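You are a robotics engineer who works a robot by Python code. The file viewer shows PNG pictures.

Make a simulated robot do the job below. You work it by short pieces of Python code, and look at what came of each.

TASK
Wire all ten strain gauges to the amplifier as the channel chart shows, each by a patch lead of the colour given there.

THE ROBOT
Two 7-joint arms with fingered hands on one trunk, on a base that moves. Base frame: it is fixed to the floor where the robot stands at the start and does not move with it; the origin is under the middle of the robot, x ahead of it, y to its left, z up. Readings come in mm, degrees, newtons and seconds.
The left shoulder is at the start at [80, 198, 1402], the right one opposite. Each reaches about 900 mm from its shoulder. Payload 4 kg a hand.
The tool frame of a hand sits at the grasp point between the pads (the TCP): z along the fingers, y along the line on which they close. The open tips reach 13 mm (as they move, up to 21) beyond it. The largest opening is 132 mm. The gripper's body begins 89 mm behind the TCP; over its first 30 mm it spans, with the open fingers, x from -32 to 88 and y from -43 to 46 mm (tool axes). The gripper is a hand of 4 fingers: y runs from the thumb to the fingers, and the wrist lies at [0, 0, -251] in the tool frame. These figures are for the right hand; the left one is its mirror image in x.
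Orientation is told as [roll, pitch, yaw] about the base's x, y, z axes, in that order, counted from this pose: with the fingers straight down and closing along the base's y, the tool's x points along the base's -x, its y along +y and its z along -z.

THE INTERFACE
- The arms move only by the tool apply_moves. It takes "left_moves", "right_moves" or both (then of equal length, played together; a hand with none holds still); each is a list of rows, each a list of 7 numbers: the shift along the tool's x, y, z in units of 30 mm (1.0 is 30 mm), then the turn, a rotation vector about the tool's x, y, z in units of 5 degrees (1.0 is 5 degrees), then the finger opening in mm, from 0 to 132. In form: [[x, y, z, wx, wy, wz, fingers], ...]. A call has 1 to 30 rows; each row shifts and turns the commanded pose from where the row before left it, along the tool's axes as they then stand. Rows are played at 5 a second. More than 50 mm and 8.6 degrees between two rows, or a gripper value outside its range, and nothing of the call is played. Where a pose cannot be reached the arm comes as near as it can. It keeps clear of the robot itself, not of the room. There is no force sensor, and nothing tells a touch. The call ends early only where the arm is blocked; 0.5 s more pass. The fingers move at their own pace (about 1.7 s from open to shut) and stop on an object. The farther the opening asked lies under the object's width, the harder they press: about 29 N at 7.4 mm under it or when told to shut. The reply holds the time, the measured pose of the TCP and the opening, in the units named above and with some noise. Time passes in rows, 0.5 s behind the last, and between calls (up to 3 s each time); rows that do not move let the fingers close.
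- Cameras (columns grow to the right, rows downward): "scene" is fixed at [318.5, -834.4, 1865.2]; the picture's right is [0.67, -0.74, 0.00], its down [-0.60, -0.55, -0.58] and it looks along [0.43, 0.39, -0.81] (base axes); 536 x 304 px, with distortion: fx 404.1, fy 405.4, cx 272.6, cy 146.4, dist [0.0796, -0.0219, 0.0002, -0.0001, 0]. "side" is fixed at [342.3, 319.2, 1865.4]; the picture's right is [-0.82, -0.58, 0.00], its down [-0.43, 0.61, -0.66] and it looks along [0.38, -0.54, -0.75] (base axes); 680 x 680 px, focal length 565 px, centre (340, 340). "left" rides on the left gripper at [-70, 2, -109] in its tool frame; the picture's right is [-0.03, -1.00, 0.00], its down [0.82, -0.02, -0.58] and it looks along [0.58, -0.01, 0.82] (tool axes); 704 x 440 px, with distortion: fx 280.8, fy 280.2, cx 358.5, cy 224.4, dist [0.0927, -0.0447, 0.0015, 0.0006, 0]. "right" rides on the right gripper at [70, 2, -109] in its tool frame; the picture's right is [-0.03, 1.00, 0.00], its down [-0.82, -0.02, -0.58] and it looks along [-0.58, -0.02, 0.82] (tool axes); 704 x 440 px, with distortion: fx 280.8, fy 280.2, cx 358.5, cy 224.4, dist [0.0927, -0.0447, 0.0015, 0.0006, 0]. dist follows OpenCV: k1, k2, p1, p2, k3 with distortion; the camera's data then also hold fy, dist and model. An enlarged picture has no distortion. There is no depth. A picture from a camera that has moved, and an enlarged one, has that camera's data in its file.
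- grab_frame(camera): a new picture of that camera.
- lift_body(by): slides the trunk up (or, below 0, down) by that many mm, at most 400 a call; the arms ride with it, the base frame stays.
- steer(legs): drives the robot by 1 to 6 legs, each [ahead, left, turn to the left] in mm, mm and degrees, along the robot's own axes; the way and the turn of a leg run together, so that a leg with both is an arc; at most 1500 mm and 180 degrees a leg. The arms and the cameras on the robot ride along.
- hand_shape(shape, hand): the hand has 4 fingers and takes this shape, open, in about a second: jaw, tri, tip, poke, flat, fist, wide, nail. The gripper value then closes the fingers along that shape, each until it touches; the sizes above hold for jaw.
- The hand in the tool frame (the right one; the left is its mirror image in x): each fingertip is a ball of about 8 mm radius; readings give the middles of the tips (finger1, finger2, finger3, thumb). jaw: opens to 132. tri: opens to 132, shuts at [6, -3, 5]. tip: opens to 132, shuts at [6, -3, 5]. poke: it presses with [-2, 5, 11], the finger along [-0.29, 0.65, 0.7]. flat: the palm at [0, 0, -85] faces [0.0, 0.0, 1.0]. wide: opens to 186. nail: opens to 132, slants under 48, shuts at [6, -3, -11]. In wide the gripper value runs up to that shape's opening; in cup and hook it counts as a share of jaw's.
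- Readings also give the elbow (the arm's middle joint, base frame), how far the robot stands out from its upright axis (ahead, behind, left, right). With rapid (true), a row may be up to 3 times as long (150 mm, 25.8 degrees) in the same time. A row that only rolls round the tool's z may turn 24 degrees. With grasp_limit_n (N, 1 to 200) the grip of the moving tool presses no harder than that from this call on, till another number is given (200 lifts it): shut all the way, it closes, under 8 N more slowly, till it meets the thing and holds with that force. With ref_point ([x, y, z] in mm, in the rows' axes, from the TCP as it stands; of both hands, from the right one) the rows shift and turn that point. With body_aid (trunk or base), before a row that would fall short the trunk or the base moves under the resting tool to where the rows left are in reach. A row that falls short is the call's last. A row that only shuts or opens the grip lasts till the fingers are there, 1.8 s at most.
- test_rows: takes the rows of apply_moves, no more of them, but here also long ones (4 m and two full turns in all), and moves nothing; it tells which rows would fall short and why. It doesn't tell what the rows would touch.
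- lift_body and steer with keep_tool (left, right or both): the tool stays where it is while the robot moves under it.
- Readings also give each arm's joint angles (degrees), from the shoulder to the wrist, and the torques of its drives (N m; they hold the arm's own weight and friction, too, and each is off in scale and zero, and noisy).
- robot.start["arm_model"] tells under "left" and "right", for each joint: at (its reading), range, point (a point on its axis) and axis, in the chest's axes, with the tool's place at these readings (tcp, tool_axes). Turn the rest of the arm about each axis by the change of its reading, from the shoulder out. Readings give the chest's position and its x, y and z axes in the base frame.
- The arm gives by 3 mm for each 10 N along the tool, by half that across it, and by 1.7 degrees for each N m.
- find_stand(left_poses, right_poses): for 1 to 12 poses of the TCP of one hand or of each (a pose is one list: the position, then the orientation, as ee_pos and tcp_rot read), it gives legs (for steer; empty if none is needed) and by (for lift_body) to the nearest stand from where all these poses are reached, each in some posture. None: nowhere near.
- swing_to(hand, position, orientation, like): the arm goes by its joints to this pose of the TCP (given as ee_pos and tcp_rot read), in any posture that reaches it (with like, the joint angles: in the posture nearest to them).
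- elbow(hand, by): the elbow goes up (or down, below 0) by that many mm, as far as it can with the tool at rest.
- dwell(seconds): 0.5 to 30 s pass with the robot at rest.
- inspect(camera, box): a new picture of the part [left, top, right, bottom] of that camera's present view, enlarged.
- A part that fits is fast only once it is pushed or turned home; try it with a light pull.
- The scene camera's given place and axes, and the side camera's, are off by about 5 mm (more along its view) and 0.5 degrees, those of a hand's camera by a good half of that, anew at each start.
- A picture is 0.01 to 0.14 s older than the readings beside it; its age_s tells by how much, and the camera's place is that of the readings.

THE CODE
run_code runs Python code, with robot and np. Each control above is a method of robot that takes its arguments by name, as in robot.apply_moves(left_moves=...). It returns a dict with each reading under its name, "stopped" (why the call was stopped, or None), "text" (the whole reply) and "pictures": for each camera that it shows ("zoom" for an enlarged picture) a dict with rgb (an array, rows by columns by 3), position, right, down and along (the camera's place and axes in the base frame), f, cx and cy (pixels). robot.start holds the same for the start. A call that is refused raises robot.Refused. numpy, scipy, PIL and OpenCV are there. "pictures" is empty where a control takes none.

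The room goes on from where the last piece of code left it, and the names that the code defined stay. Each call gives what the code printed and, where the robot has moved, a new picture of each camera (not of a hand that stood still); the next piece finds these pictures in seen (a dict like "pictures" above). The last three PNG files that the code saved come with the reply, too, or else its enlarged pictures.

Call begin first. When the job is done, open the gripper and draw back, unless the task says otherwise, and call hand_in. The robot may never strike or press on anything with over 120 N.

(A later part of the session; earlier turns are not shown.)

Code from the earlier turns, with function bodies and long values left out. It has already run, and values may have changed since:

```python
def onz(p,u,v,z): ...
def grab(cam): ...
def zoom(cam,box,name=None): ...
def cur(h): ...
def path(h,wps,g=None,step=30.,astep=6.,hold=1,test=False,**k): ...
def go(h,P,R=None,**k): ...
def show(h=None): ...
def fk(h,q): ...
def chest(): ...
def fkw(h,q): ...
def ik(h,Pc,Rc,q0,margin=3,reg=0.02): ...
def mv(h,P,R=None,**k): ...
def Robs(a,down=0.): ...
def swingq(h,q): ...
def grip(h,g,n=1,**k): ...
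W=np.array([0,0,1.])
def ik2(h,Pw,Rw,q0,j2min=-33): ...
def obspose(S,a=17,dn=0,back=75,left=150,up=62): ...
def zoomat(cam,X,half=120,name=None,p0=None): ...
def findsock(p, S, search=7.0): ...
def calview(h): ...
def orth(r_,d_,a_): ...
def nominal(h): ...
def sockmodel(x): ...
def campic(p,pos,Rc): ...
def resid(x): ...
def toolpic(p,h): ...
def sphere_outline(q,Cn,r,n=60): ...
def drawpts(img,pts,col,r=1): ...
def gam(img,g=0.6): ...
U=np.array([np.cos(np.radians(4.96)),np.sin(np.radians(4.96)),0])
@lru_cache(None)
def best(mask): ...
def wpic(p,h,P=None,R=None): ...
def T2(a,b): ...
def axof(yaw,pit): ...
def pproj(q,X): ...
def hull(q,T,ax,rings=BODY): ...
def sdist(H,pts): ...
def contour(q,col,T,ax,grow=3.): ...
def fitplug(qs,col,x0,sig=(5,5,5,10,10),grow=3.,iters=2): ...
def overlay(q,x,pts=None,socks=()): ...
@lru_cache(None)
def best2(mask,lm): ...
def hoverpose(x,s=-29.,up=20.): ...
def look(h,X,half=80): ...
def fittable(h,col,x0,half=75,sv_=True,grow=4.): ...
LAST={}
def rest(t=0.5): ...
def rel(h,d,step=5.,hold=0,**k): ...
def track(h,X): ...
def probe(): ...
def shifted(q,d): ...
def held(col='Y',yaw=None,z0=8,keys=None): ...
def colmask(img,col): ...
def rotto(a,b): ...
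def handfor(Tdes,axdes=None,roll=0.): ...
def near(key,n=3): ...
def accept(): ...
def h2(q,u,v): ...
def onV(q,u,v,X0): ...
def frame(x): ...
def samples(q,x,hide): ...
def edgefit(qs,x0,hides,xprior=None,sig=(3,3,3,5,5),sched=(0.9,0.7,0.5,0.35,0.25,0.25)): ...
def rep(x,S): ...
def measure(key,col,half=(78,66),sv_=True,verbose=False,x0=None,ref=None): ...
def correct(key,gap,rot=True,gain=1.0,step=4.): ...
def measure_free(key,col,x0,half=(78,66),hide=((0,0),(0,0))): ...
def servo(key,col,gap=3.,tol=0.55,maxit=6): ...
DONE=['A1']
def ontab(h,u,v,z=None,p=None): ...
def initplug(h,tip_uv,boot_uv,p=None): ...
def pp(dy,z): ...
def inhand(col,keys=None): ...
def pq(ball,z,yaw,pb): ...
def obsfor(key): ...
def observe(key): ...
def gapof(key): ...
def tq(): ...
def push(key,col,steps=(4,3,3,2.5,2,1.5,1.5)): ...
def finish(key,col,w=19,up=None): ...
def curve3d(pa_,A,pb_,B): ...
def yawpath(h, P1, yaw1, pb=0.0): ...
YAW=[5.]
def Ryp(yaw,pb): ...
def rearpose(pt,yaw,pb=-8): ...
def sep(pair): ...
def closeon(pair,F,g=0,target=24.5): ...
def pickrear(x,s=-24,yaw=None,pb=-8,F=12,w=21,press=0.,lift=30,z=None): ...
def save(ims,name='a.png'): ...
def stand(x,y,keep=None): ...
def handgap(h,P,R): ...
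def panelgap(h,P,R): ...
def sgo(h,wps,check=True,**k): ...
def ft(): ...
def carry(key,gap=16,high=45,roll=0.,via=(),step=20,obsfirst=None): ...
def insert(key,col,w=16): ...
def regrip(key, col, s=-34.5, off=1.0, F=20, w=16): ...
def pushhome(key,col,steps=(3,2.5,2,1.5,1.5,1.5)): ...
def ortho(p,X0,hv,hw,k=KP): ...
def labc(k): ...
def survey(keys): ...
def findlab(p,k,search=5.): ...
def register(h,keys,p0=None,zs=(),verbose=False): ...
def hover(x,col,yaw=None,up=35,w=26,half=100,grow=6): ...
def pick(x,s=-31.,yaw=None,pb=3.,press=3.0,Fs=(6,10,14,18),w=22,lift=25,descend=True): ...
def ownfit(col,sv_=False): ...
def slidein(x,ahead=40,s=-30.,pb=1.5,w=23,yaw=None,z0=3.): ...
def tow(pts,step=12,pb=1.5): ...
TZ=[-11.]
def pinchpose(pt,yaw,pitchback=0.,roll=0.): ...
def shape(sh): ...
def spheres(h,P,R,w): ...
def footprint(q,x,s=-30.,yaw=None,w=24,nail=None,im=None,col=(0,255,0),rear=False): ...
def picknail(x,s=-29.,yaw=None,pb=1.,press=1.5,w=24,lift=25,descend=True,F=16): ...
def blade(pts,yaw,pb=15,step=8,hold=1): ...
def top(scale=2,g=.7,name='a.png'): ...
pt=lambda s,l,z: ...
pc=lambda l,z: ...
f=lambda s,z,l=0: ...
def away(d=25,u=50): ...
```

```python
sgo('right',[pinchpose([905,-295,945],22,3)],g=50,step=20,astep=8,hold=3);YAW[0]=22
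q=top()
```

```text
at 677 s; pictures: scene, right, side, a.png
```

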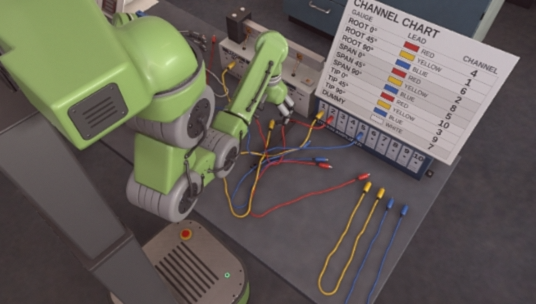

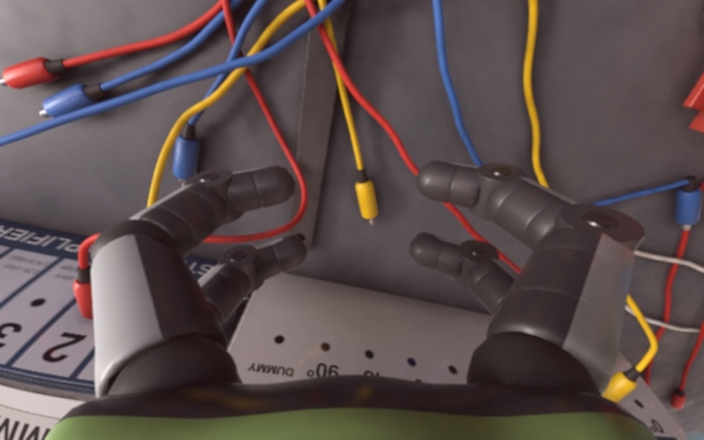

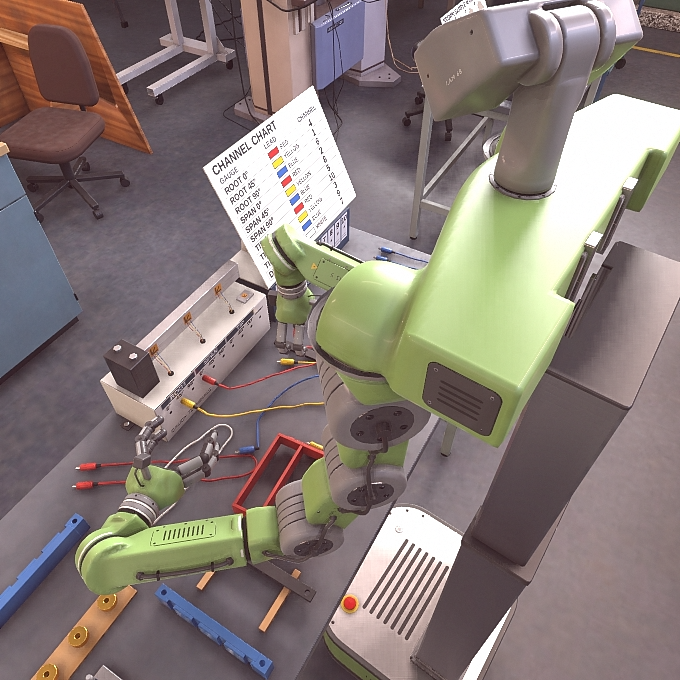

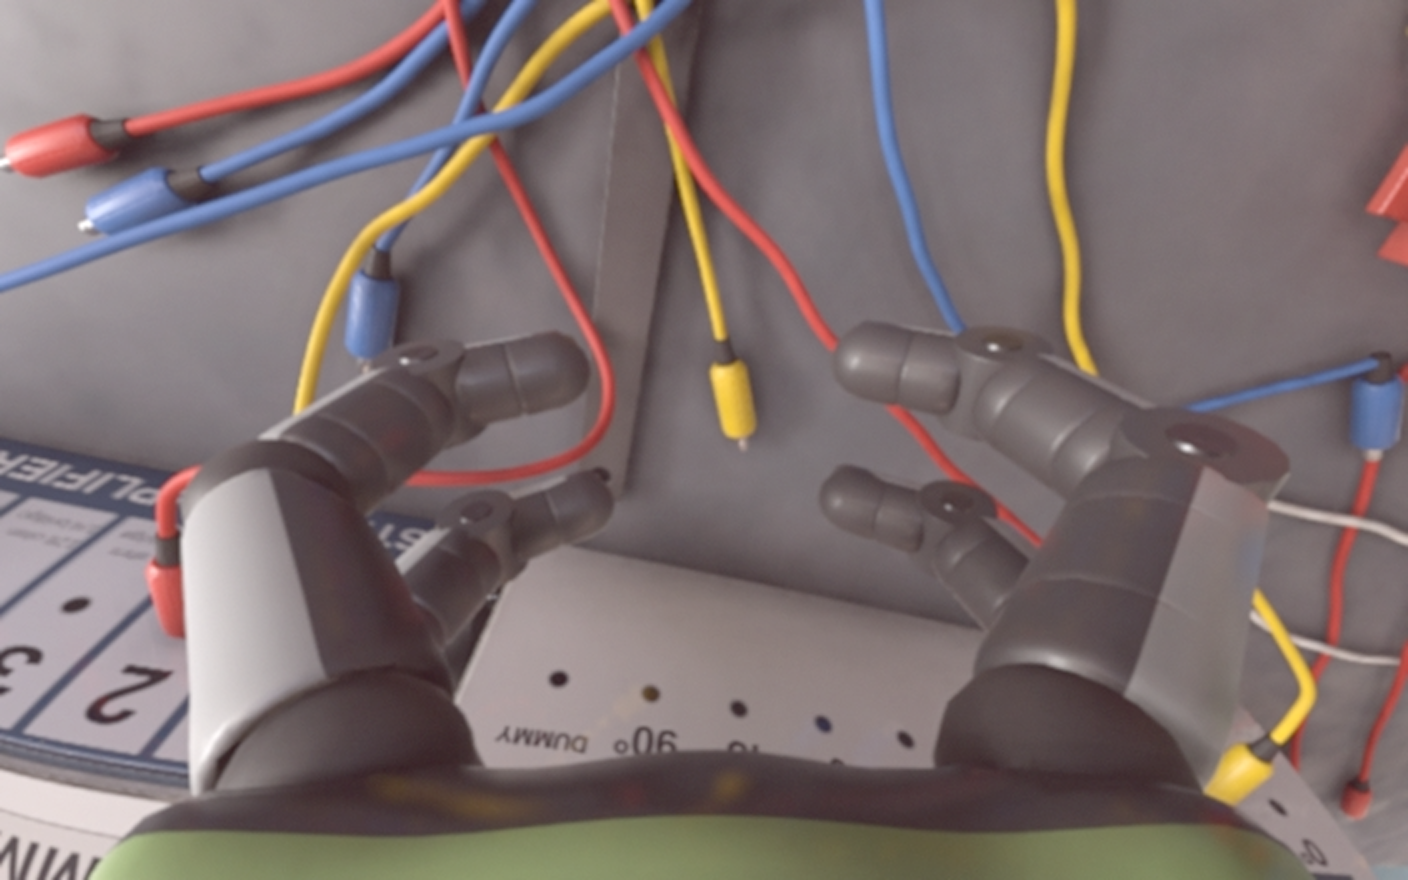

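```python
x0=initplug('right',(371.5,224),(362,170),q);print(x0)
xy_=fittable('right','Y',x0,half=60,sv_=False,grow=4)
z_=look('right',xy_[:3]-40*axof(xy_[3],0),130)[1]
save([footprint(z_,xy_,-31,w=20),LAST['tab']])
print([onz(q,u,v,856.4).round(0) for u,v in[(350,3),(328,150),(314,243)]])
```

```text
[ 936.64 -272.25  855.2    30.1     0.  ]
table fit [ 936.38 -271.84  855.2    31.83   -0.  ] [51.]
[array([ 810., -335.,  856.]), array([ 889., -324.,  856.]), array([ 969., -312.,  856.])]
at 677 s; pictures: a.png
```

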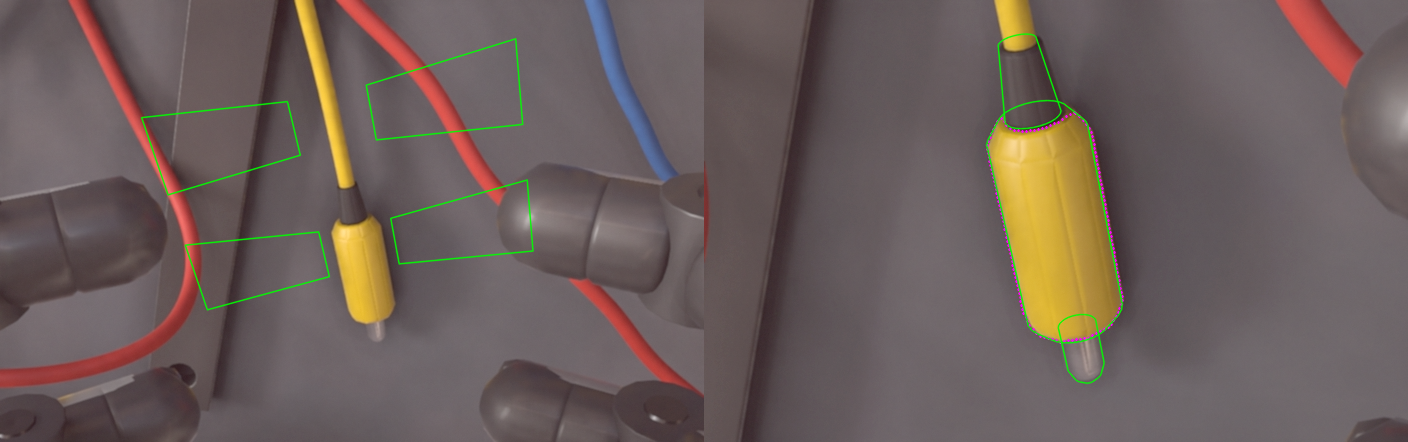

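```python
def frontgrip(x,s=-24,pb=20,w=18,l0=0,s0=None,yaw=None,z0=885,close=True):
    ax=axof(x[3],0);yaw=x[3] if yaw is None else yaw;s0=s if s0 is None else s0
    f=lambda s_,z,l=0:pinchpose([*(x[:3]+s_*ax+l*np.cross(W,ax))[:2],z],yaw,pb)
    P,R=cur('right');z1=max(z0+15,(P+R@[-18,0,TZ[0]])[2])
    sgo('right',[f(s0,z1,l0),f(s0,z0,l0)],g=w,step=10,hold=4,grasp_limit_n=200);YAW[0]=yaw
    sgo('right',[f(s0,873,l0),f(s0,871,0),f(s0,863,0),f(s,862.5,0)],step=4,hold=1);print(ft())
    LAST['f']=f;LAST['s']=s;LAST['pb']=pb;LAST['im0']=gam(zoom('right',[150,50,570,320])['rgb'],.7)
    if close: return frontclose()
    save([LAST['im0']])
def frontclose(lift=15):
    sgo('right',[LAST['f'](LAST['s'],859.,0)],step=3,hold=1)
    grip('right',0,2,grasp_limit_n=5);rest(1.0);grip('right',0,2,grasp_limit_n=9);rest(.6)
    rel('right',[0,0,lift],step=4,hold=2);print(ft())
    save([LAST['im0'],gam(zoom('right',[150,50,570,320])['rgb'],.7)]);return 20<sep('front')<29
def setdown(pt,yaw,col,via=(),z=877,w=22):
    pb=LAST['pb']
    sgo('right',[pinchpose([v[0],v[1],v[2]],v[3],pb) for v in via]+[pinchpose([pt[0],pt[1],z],yaw,pb)],step=8,hold=2);YAW[0]=yaw;print(ft())
    sgo('right',[pinchpose([pt[0],pt[1],860],yaw,pb)],step=4,hold=1);grip('right',w,2,grasp_limit_n=200);rest(.5)
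    x=np.array([*(np.array([pt[0],pt[1],855.2])-LAST['s']*axof(yaw,0)),yaw,0]);x=fittable('right',col,x,half=75,sv_=False,grow=7)
    p_=x[:3]-31*axof(x[3],0);sgo('right',[pinchpose([p_[0],p_[1],870],x[3],1)],step=5,astep=5,hold=2);YAW[0]=x[3]
    x=fittable('right',col,x,half=75,sv_=False,grow=4);save([LAST['tab'],gam(grab('right')['rgb'],.7)]);return x
ok=frontgrip(xy_,s=-24,pb=20,l0=-10);print(ok)
```

```text
front sep 33.1 z -11.0 rear sep 32.8 z -11.1 tcp z 859.6 j3 10.7 j4 4.61
front sep 23.1 z -11.5 rear sep 10.4 z -9.6 tcp z 869.4 j3 10.77 j4 4.79
True
at 688 s; pictures: scene, right, side, a.png
```

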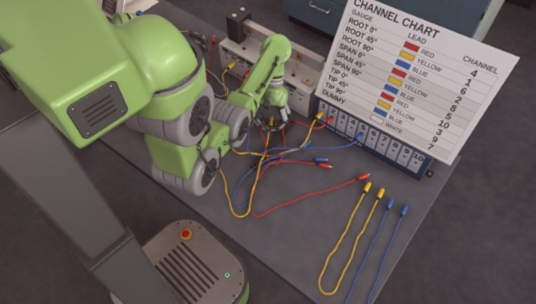

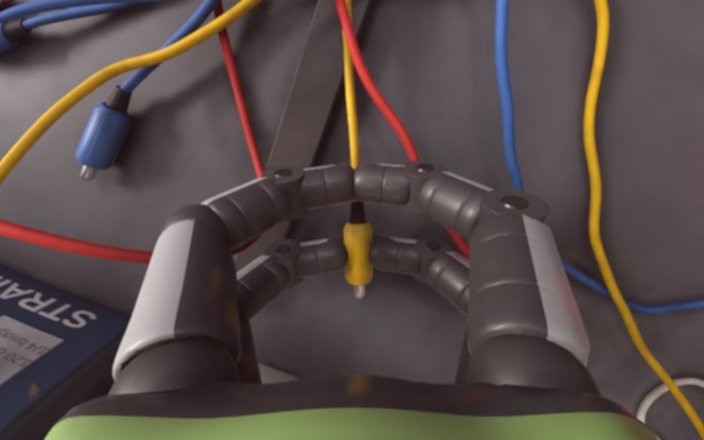

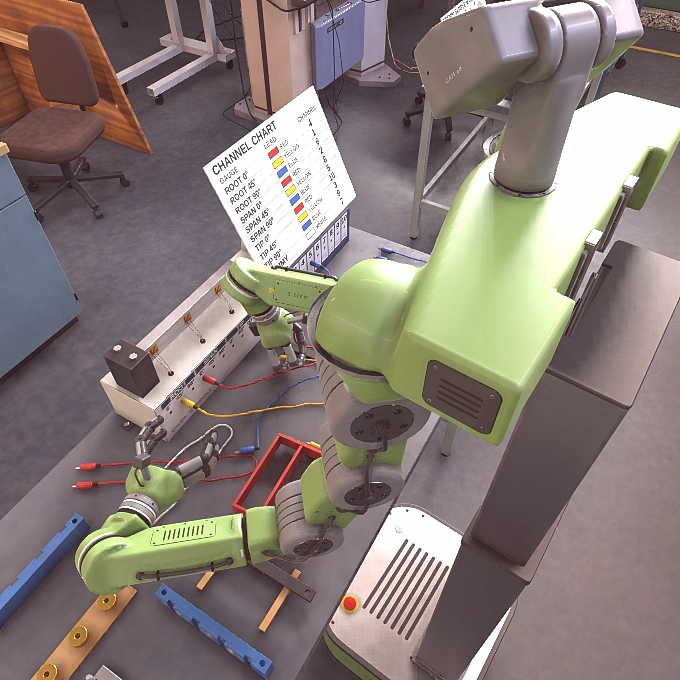

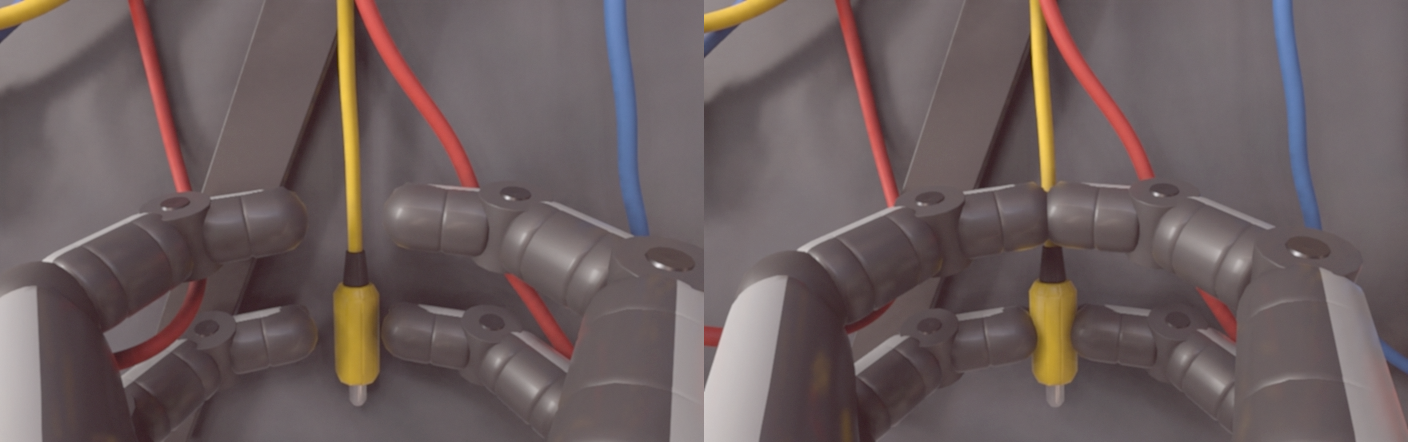

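```python
xy_=setdown([931,-256],46,'Y')
```

```text
front sep 23.1 z -11.5 rear sep 10.4 z -9.6 tcp z 871.7 j3 11.63 j4 5.23
table fit [ 946.76 -238.66  855.2    42.11   -0.  ] [70.]
table fit [ 947.33 -239.05  855.2    42.41   -0.  ] [59.]
at 694 s; pictures: scene, right, side, a.png
```

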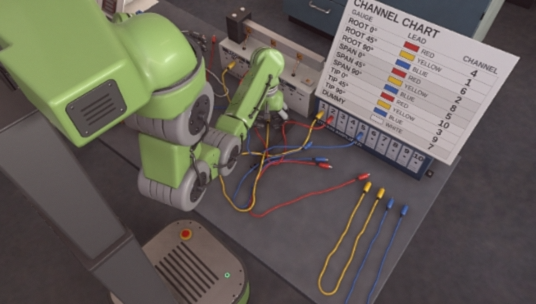

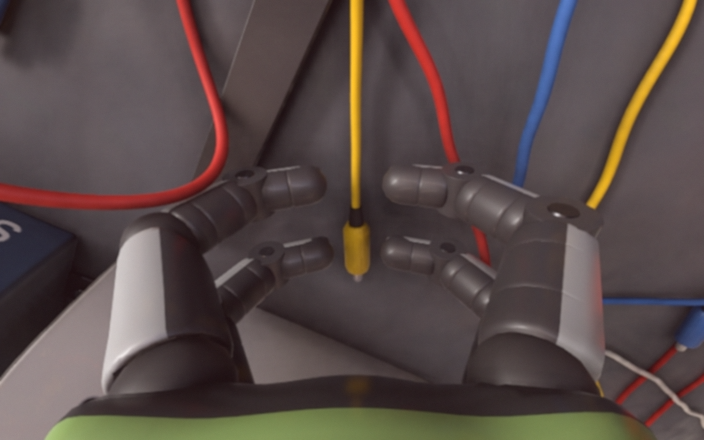

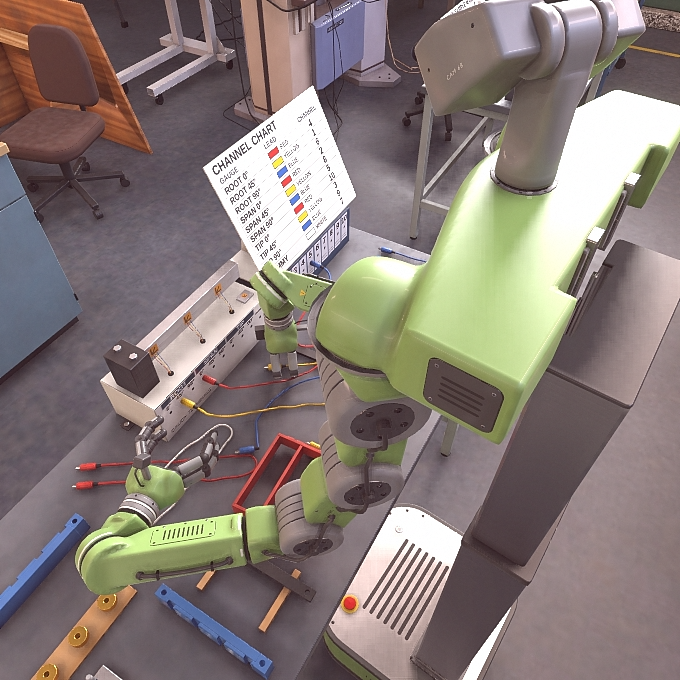

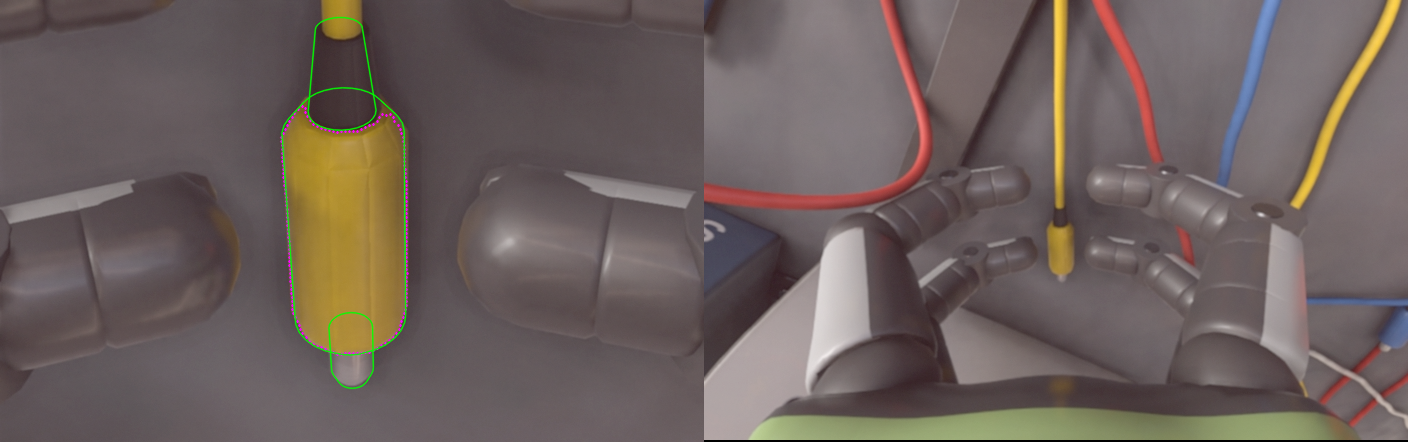

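```python
ok=picknail(xy_,s=-31,descend=False);print(ok)
if ok:
    sgo('right',[pinchpose([925,-215,930],45,1)],step=12,hold=0)
    carry('G5',roll=22,high=22,obsfirst=False)
    x=measure('G5','Y')
```

```text
down front sep 38.6 z -11.2 rear sep 37.2 z -10.8 tcp z 848.3 j3 8.9 j4 4.61
5N front sep 24.9 z -10.8 rear sep 14.3 z -9.9 tcp z 847.9 j3 9.58 j4 4.87
9N front sep 24.9 z -10.8 rear sep 14.1 z -10.0 tcp z 846.7 j3 9.64 j4 4.69
up front sep 24.9 z -10.8 rear sep 14.1 z -10.0 tcp z 870.8 j3 10.55 j4 5.34
firm front sep 25.3 z -11.9 rear sep 13.4 z -10.6 tcp z 871.0 j3 11.04 j4 5.69
True
left [897.5, -5.5, 972.5] [-0.3, -82.2, -69.6] w 91.1 q [41.3, -0.8, 10.7, 82.1, 139.6, -144.3, 56.2] el [578.4, 24.8, 1033.0]
base [452.3, -210.6, -0.1] chest [455.1, -210.6, 1361.3] t 709.0
front sep 23.8 z -12.0 rear sep 13.4 z -10.6 tcp z 910.9 j3 10.9 j4 5.55
G5 gap 15.10 left -2.14 up 0.46 yaw 1.61 pitch -0.16 [[45, 11, 15], [24, 25, 18]] tip/tool [-48.2   0.2  -7.9] socks G5 6 / G3g4G5g5G6g6 9
at 710 s; pictures: scene, right, left, side, a.png
```

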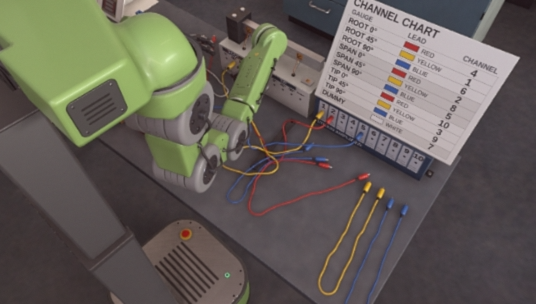

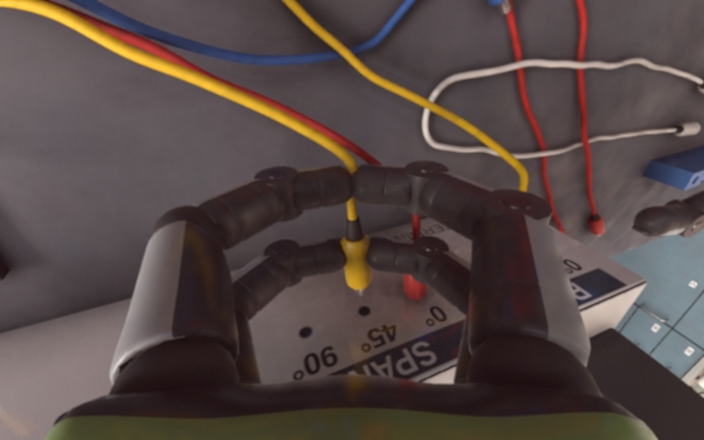

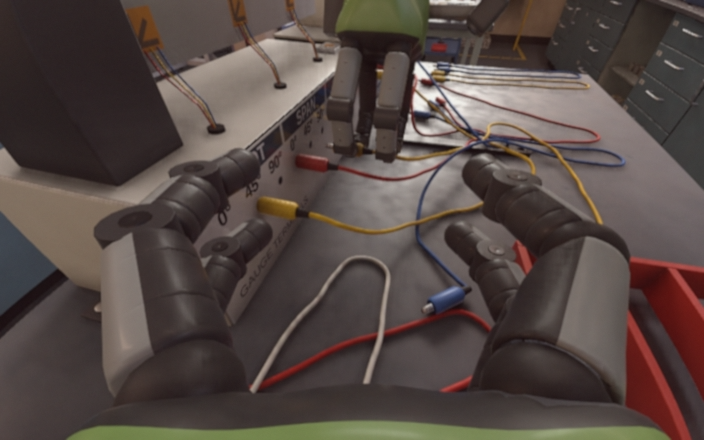

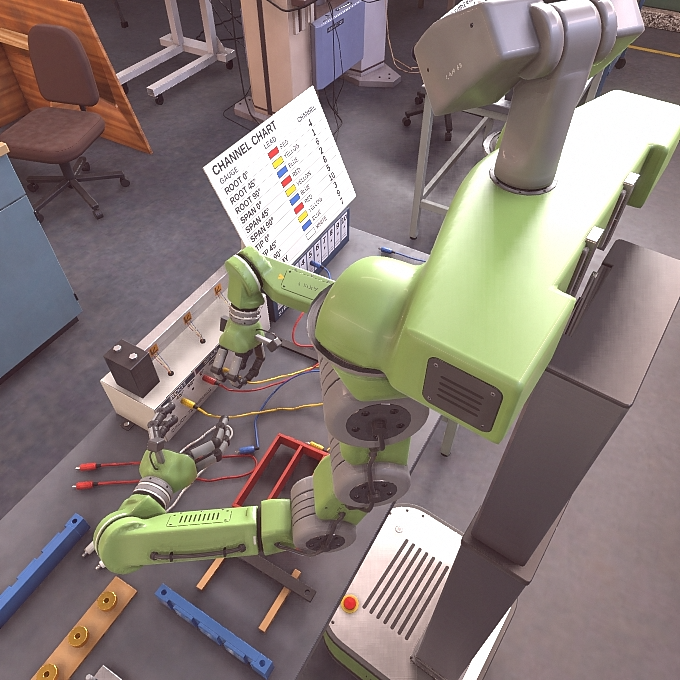

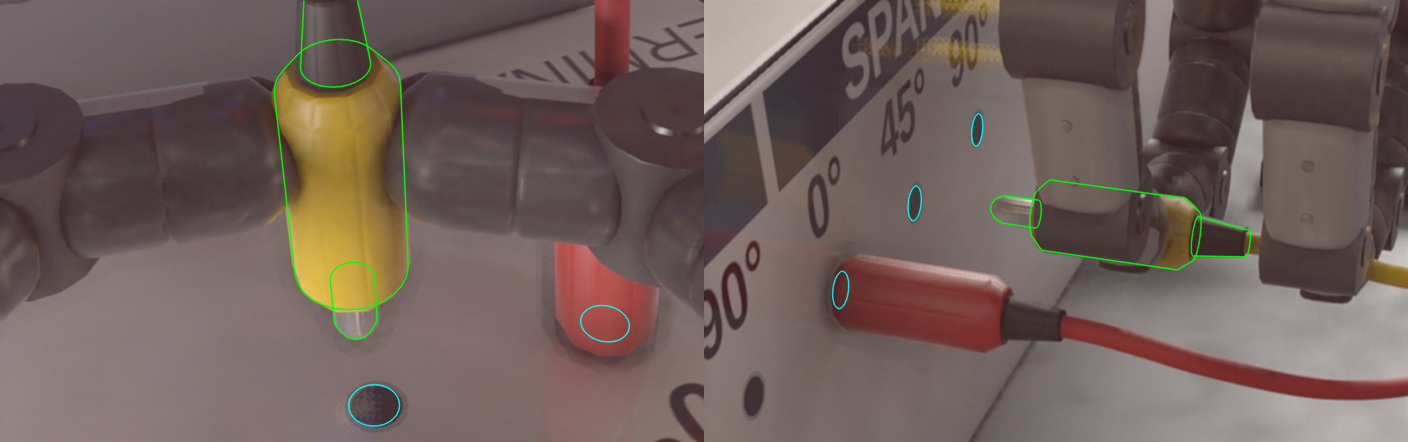

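```python
print(insert('G5','Y',w=22));print(DONE)
```

```text
G5 gap 6.38 left 1.13 up 0.41 yaw 0.40 pitch -0.45 [[46, 14, 26], [23, 10, 30]] tip/tool [-48.5   0.4  -8. ] socks G5 8 / G3g4G5g5 6
G5 gap 3.37 left -0.31 up -0.20 yaw 0.30 pitch -0.02 [[54, 14, 25], [14, 18, 32]] tip/tool [-48.1   0.3  -8.2] socks  7 / G3g4G5g5 6
G5 gap -2.02 left -0.05 up 0.64 yaw 0.94 pitch 0.00 [[48, 0, 28], [11, 7, 32]] tip/tool [-47.7   0.7  -8.1] socks  5 / G3g3g4G8 5
    cmd 4.0 j2 19.4 j6 -0.43 j1 0.6 sep 23.8
G5 gap -3.27 left -0.06 up 0.62 yaw 1.35 pitch -0.19 [[58, 0, 25], [21, 0, 14]] tip/tool [-47.1   0.9  -8.4] socks  6 / G3g3g4 5
    cmd 7.0 j2 21.3 j6 -1.14 j1 1.4 sep 23.8
G5 gap -4.73 left -0.06 up 1.07 yaw 1.57 pitch 0.53 [[55, 0, 21], [18, 0, 15]] tip/tool [-46.8   1.2  -8.6] socks  5 / G3g3g4 4
    cmd 10.0 j2 23.8 j6 -2.03 j1 1.8 sep 23.8
G5 gap -8.78 left 0.15 up 0.54 yaw 1.82 pitch -0.24 [[54, 0, 22], [21, 0, 13]] tip/tool [-47.2   1.2  -8. ] socks  5 / G3g3g4 4
    cmd 12.5 j2 22.7 j6 -1.86 j1 2.1 sep 23.8
G5 gap -9.43 left 0.16 up 0.51 yaw 1.35 pitch 0.87 [[52, 0, 25], [15, 0, 26]] tip/tool [-47.5   1.1  -8.2] socks  5 / G3g3g4 4
    cmd 14.5 j2 23.1 j6 -2.04 j1 2.7 sep 23.8
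G5 gap -10.20 left 0.18 up 0.26 yaw 0.88 pitch 0.58 [[51, 0, 26], [15, 0, 25]] tip/tool [-47.5   0.9  -8.3] socks  5 / G3g3g4 4
    cmd 16.0 j2 24.2 j6 -2.62 j1 2.4 sep 23.8
G5 gap -9.59 left 0.20 up 0.42 yaw 1.90 pitch -1.48 [[54, 0, 25], [21, 0, 16]] tip/tool [-48.   1.  -7.] socks  5 / G3 2
   pull j6 1.88
G5 gap -9.95 left 0.11 up 0.49 yaw 1.58 pitch 0.56 | gap -9.87 left -0.28 up 0.59 yaw 0.78 pitch 0.74 [[99, 0, 20], [97, 0, 29]]
True
['A1', 'G2', 'A2', 'A5', 'G4', 'G5']
at 722 s; pictures: scene, right, side, a.png
```

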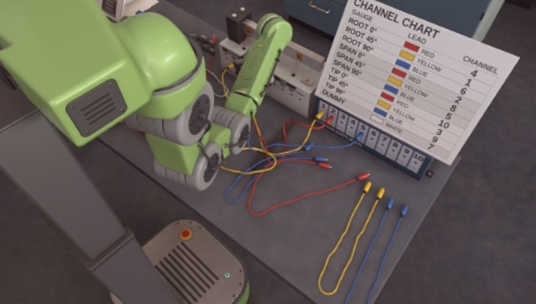

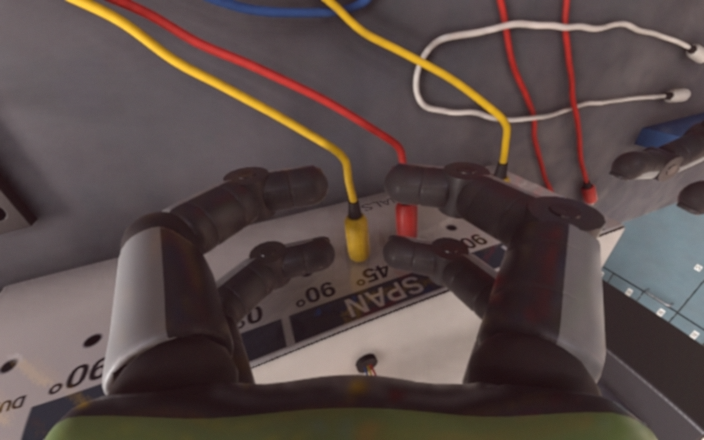

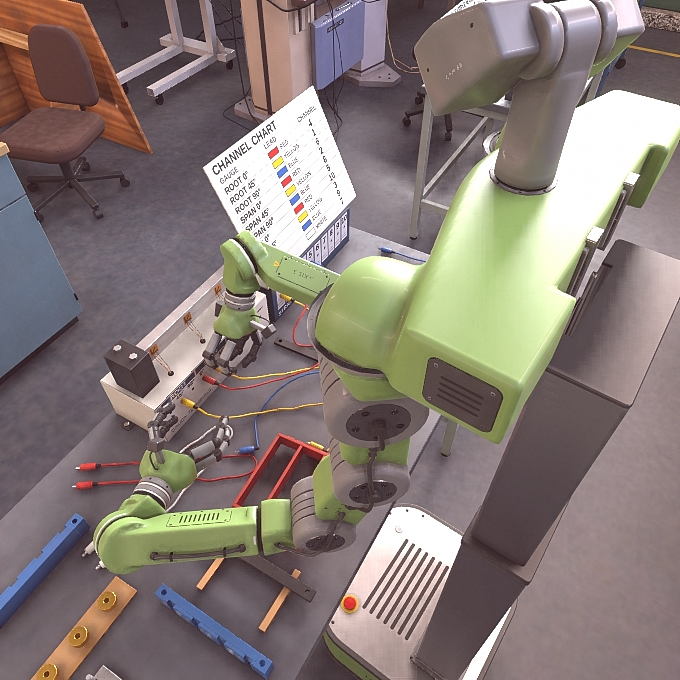

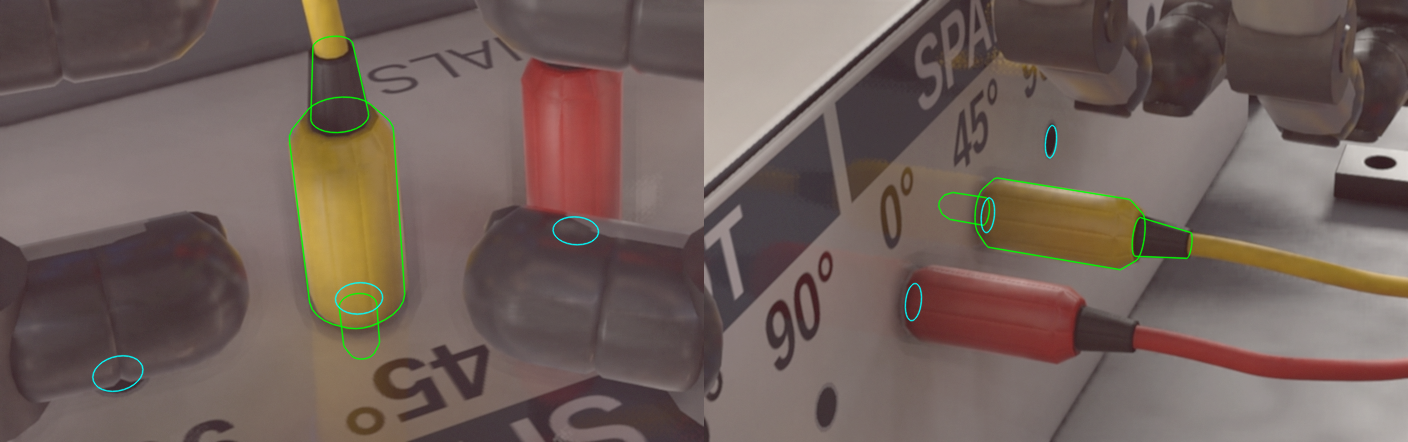

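```python
away();observe('G2')
sgo('right',[pinchpose([900,-130,1000],20,0),pinchpose([850,-62,945],40,5)],g=40,step=20,astep=8,hold=3);YAW[0]=40
q=top();zl=look('left',[840,-70,860],90)[1];save([gam(zl['rgb'],.7)],'b.png')
```

```text
left [911.4, 99.6, 974.1] [0.4, -80.0, -66.8] w 91.1 q [51.2, 12.6, 10.9, 63.0, 144.3, -156.4, 58.2] el [620.1, 89.6, 1074.0]
base [452.3, -210.6, -0.1] chest [455.4, -211.0, 1377.6] t 725.0
at 728 s; pictures: scene, right, left, side, a.png, b.png
```

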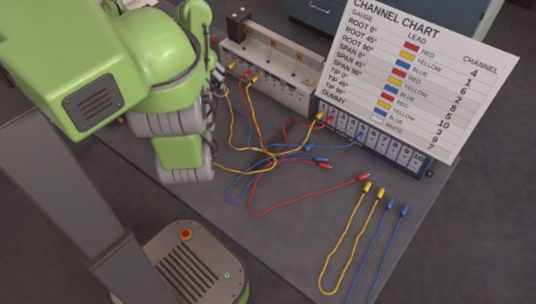

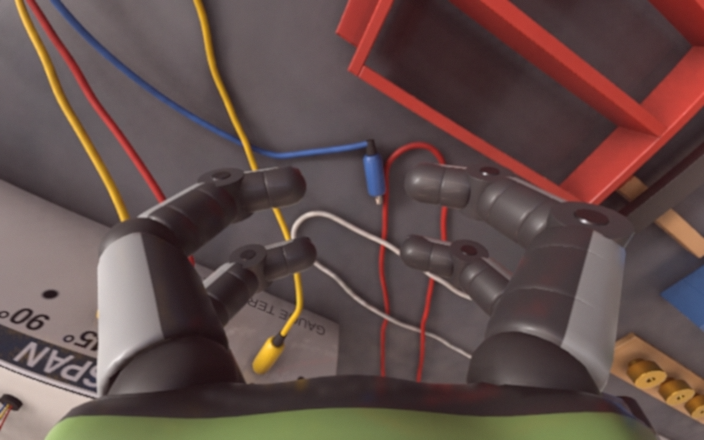

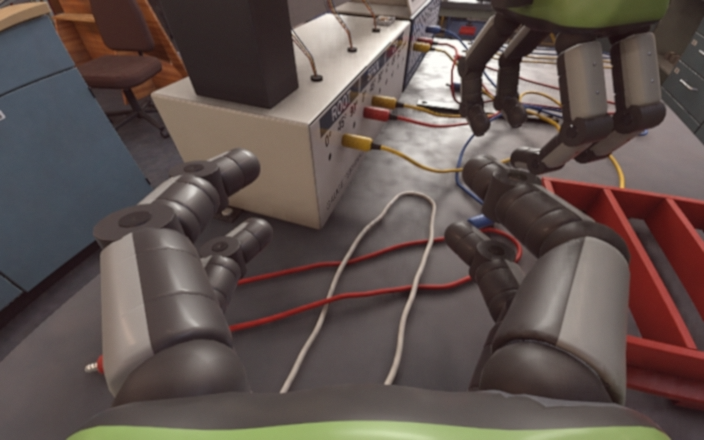

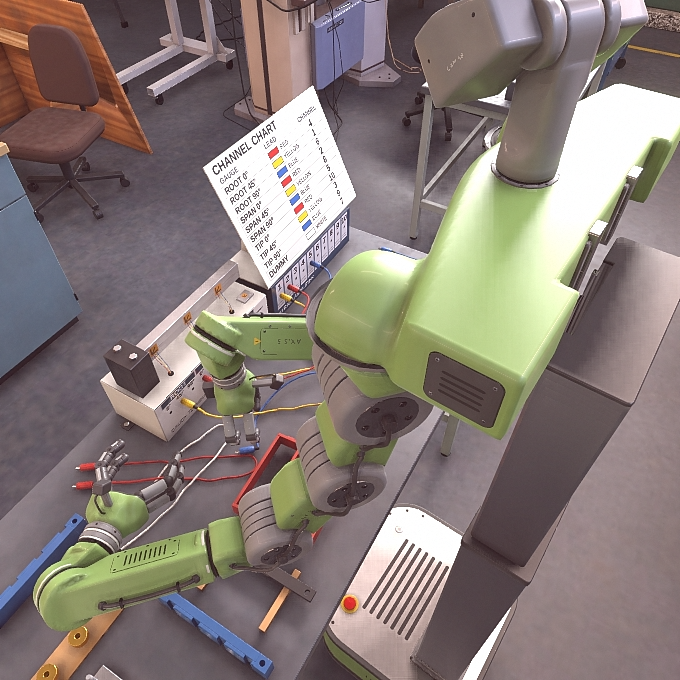

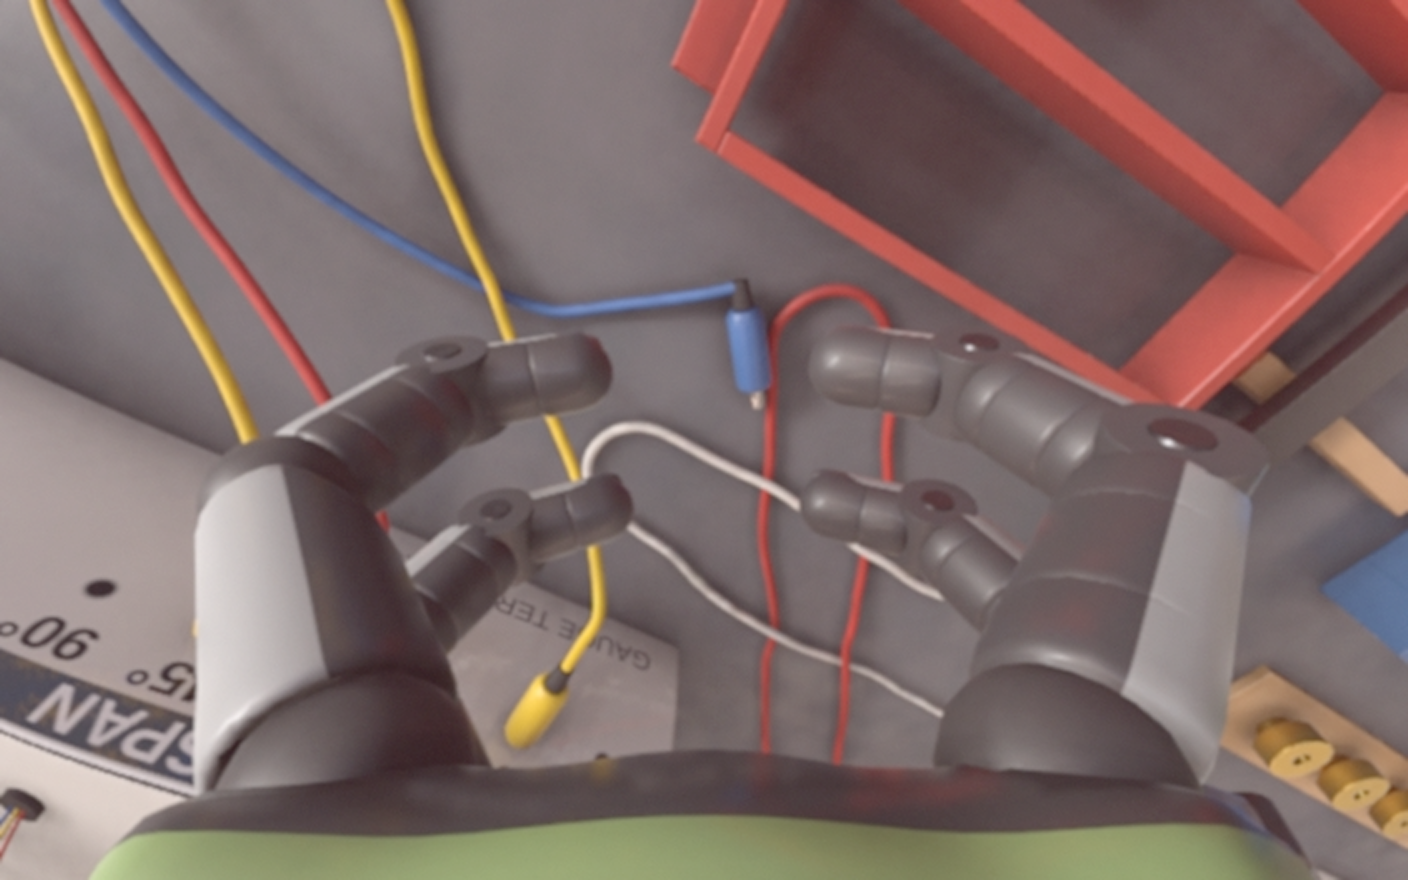

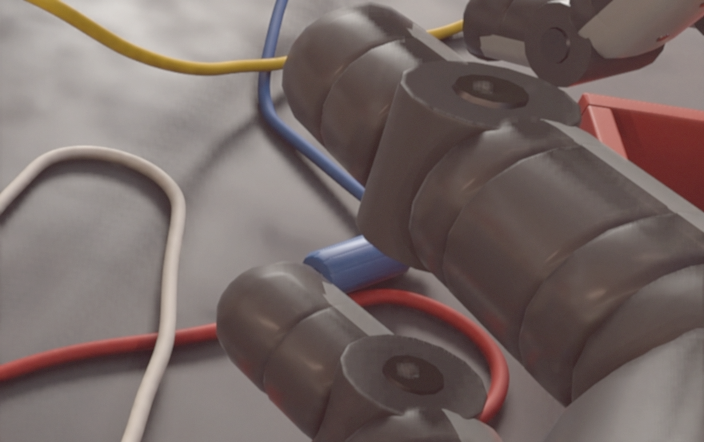

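```python
sgo('right',[pinchpose([875,-175,945],80,8)],g=40,step=20,astep=8,hold=3);YAW[0]=80
qr=look('right',[872,-185,860],130)[1];ql=look('left',[872,-185,865],70)[1]
save([gam(qr['rgb'],.7),gam(ql['rgb'],.7)])
```

```text
at 730 s; pictures: scene, right, side, a.png
```

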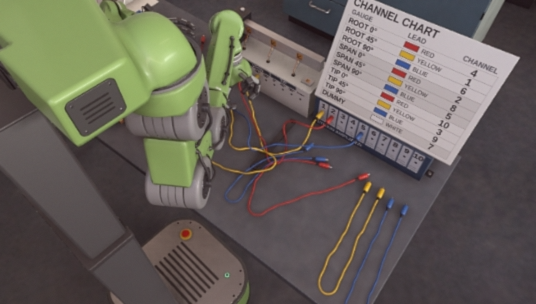

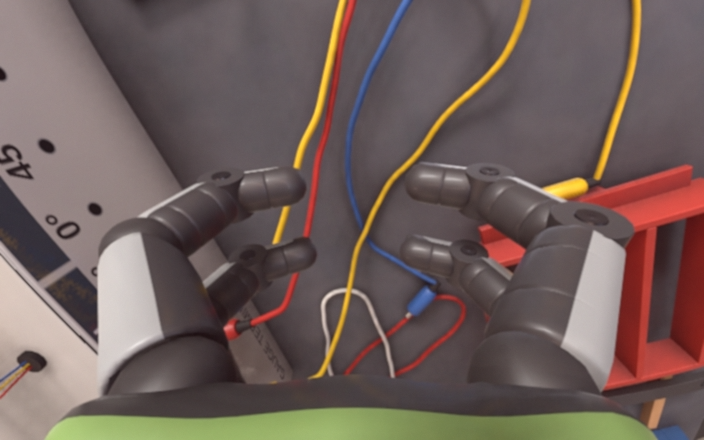

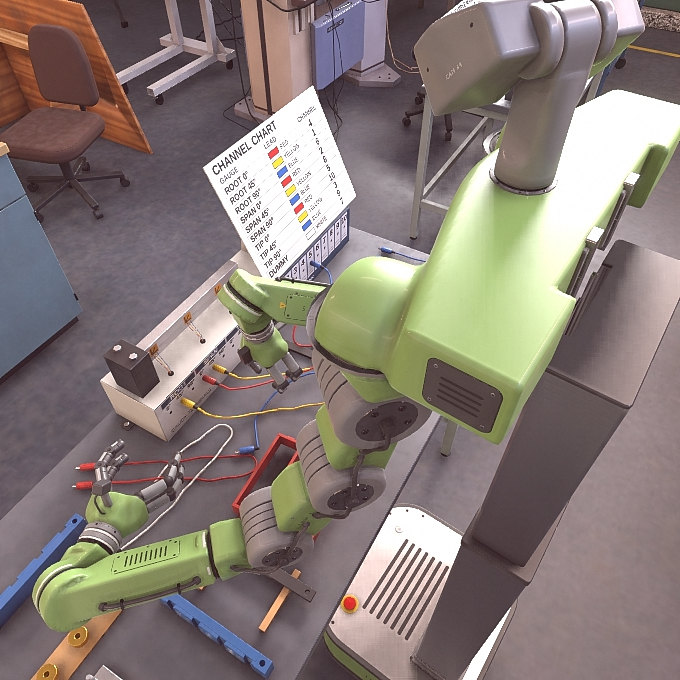

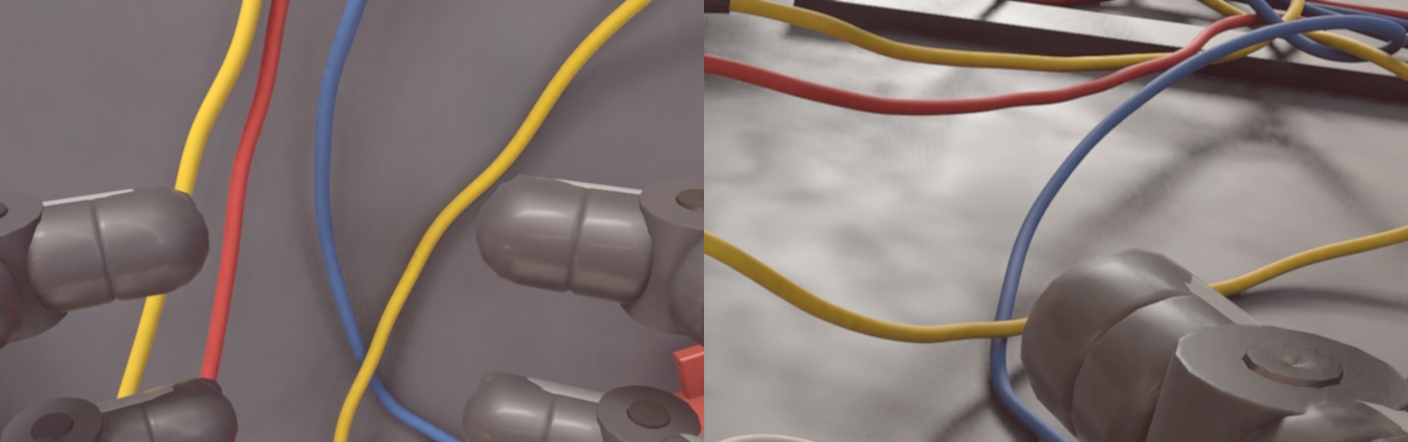

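```python
sh=lambda L:[(u-704,v) for u,v in L]
print('blue');curve3d(qr,[(352,10),(327,100),(322,200),(334,280),(352,335),(385,397)],ql,sh([(1330,22),(1240,44),(1170,80),(1100,130),(1050,190),(1022,240),(1005,300),(998,360),(1002,395),(1040,432)]))
print('Y1');curve3d(qr,[(600,30),(545,100),(490,178),(432,238),(395,305),(372,360),(345,430)],ql,sh([(760,262),(830,312),(900,332),(960,333),(1020,327),(1220,290),(1310,255),(1400,236)]))
print('R2');curve3d(qr,[(275,30),(260,105),(240,175),(225,270),(211,370)],ql,sh([(710,66),(800,90),(900,107),(1000,103),(1080,91),(1150,66),(1220,28)]))
```

```text
blue
(352, 10) [ 863. -230.  772.] 0.0
(327, 100) [ 876. -208.  804.] 0.0
(322, 200) [ 879. -191.  859.] 0.0
(334, 280) [ 879. -170.  865.] 0.4
(352, 335) [ 879. -151.  861.] 0.0
(385, 397) [ 873. -124.  853.] 0.0
Y1
(600, 30) [ 803. -219.  856.] 0.2
(545, 100) [ 817. -204.  853.] 0.2
(490, 178) [ 833. -186.  852.] 0.2
(432, 238) [ 851. -172.  851.] 0.9
(395, 305) [ 865. -155.  854.] 0.5
(372, 360) [ 875. -140.  858.] 0.1
(345, 430) [ 887. -122.  864.] 0.1
R2
(275, 30) [ 879. -236.  878.] 0.4
(260, 105) [ 886. -221.  881.] 0.0
(240, 175) [ 894. -207.  883.] 0.3
(225, 270) [ 902. -188.  890.] 0.4
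(211, 370) [ 910. -166.  897.] 0.0
at 730 s; pictures: none, as the robot has not moved
```

```python
pc=lambda l,z:pinchpose([879+l,-166,z],90,8)
sgo('right',[pc(-6,925)],g=16,step=10,hold=4,grasp_limit_n=200);YAW[0]=90
sgo('right',[pc(-6,880),pc(0,876),pc(0,866)],step=5,hold=2);print(ft())
ql=look('left',[879,-175,868],70)[1]
save([gam(zoom('right',[150,50,570,320])['rgb'],.7),gam(ql['rgb'],.7)])
```

```text
front sep 33.2 z -10.4 rear sep 32.4 z -11.0 tcp z 858.8 j3 10.95 j4 5.39
at 735 s; pictures: scene, right, side, a.png
```

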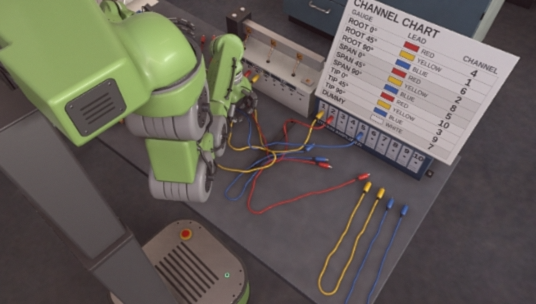

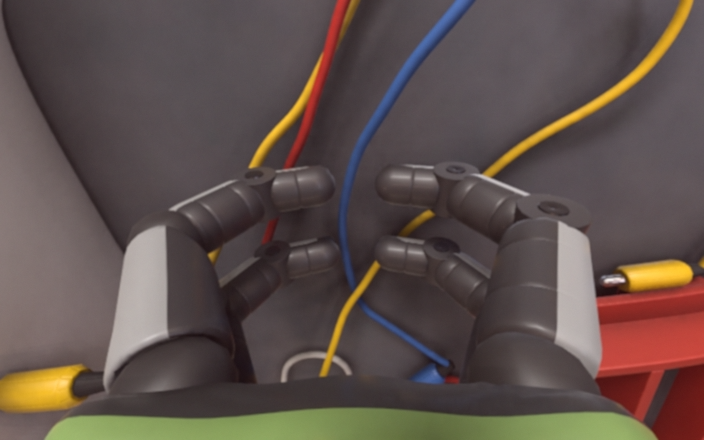

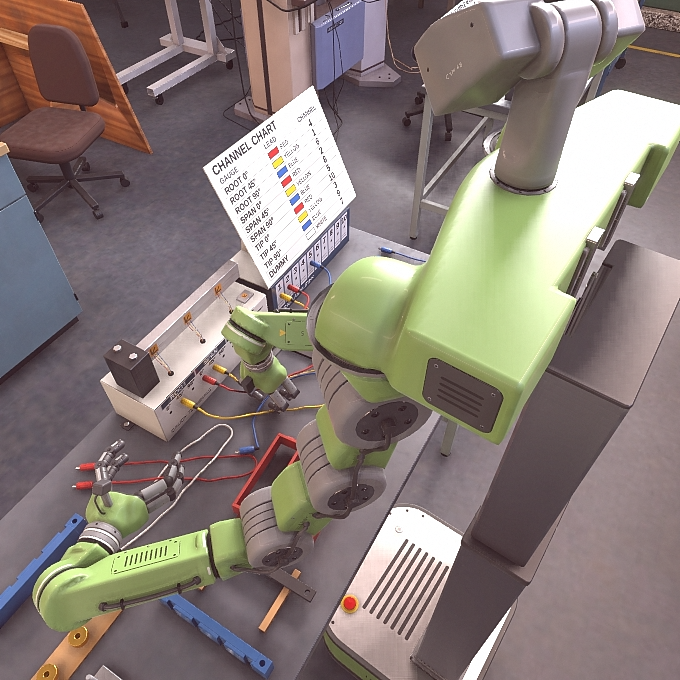

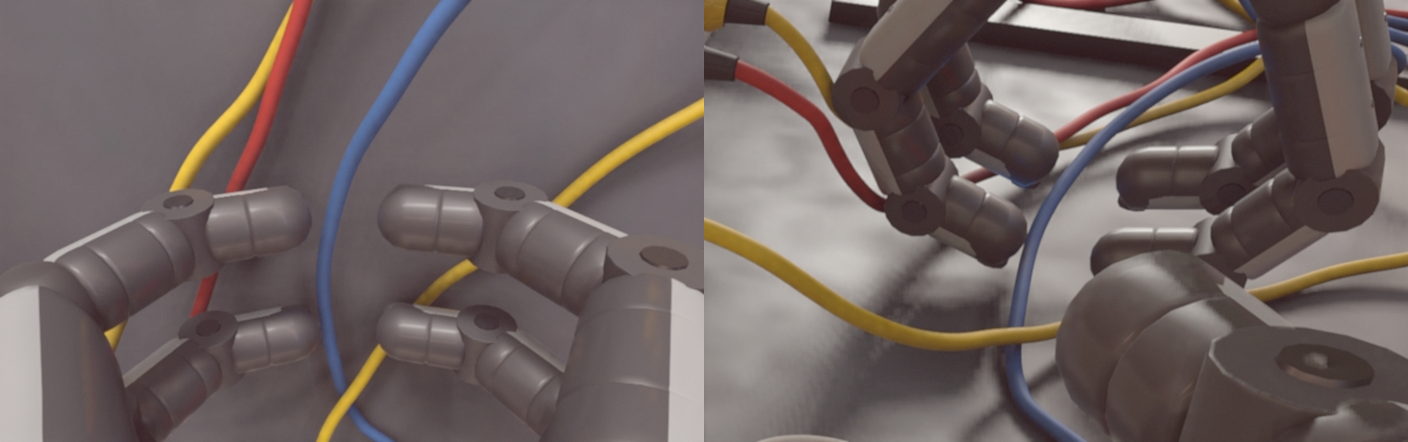

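```python
sgo('right',[pc(4,866)],step=3,hold=1)
grip('right',0,2,grasp_limit_n=5);rest(1.0);grip('right',0,2,grasp_limit_n=9);rest(.6);print(ft())
sgo('right',[pinchpose([880,-175,895],90,8),pinchpose([875,-235,925],85,8),pinchpose([870,-262,955],75,8)],step=7,hold=3);YAW[0]=75;print(ft())
ql=look('left',[875,-190,900],120)[1]
save([gam(grab('right')['rgb'],.7),gam(ql['rgb'],.7)])
```

```text
front sep 13.6 z -9.2 rear sep 12.9 z -9.8 tcp z 857.2 j3 10.52 j4 5.21
front sep 13.6 z -9.2 rear sep 12.9 z -9.8 tcp z 944.7 j3 11.46 j4 5.2
at 743 s; pictures: scene, right, side, a.png
```

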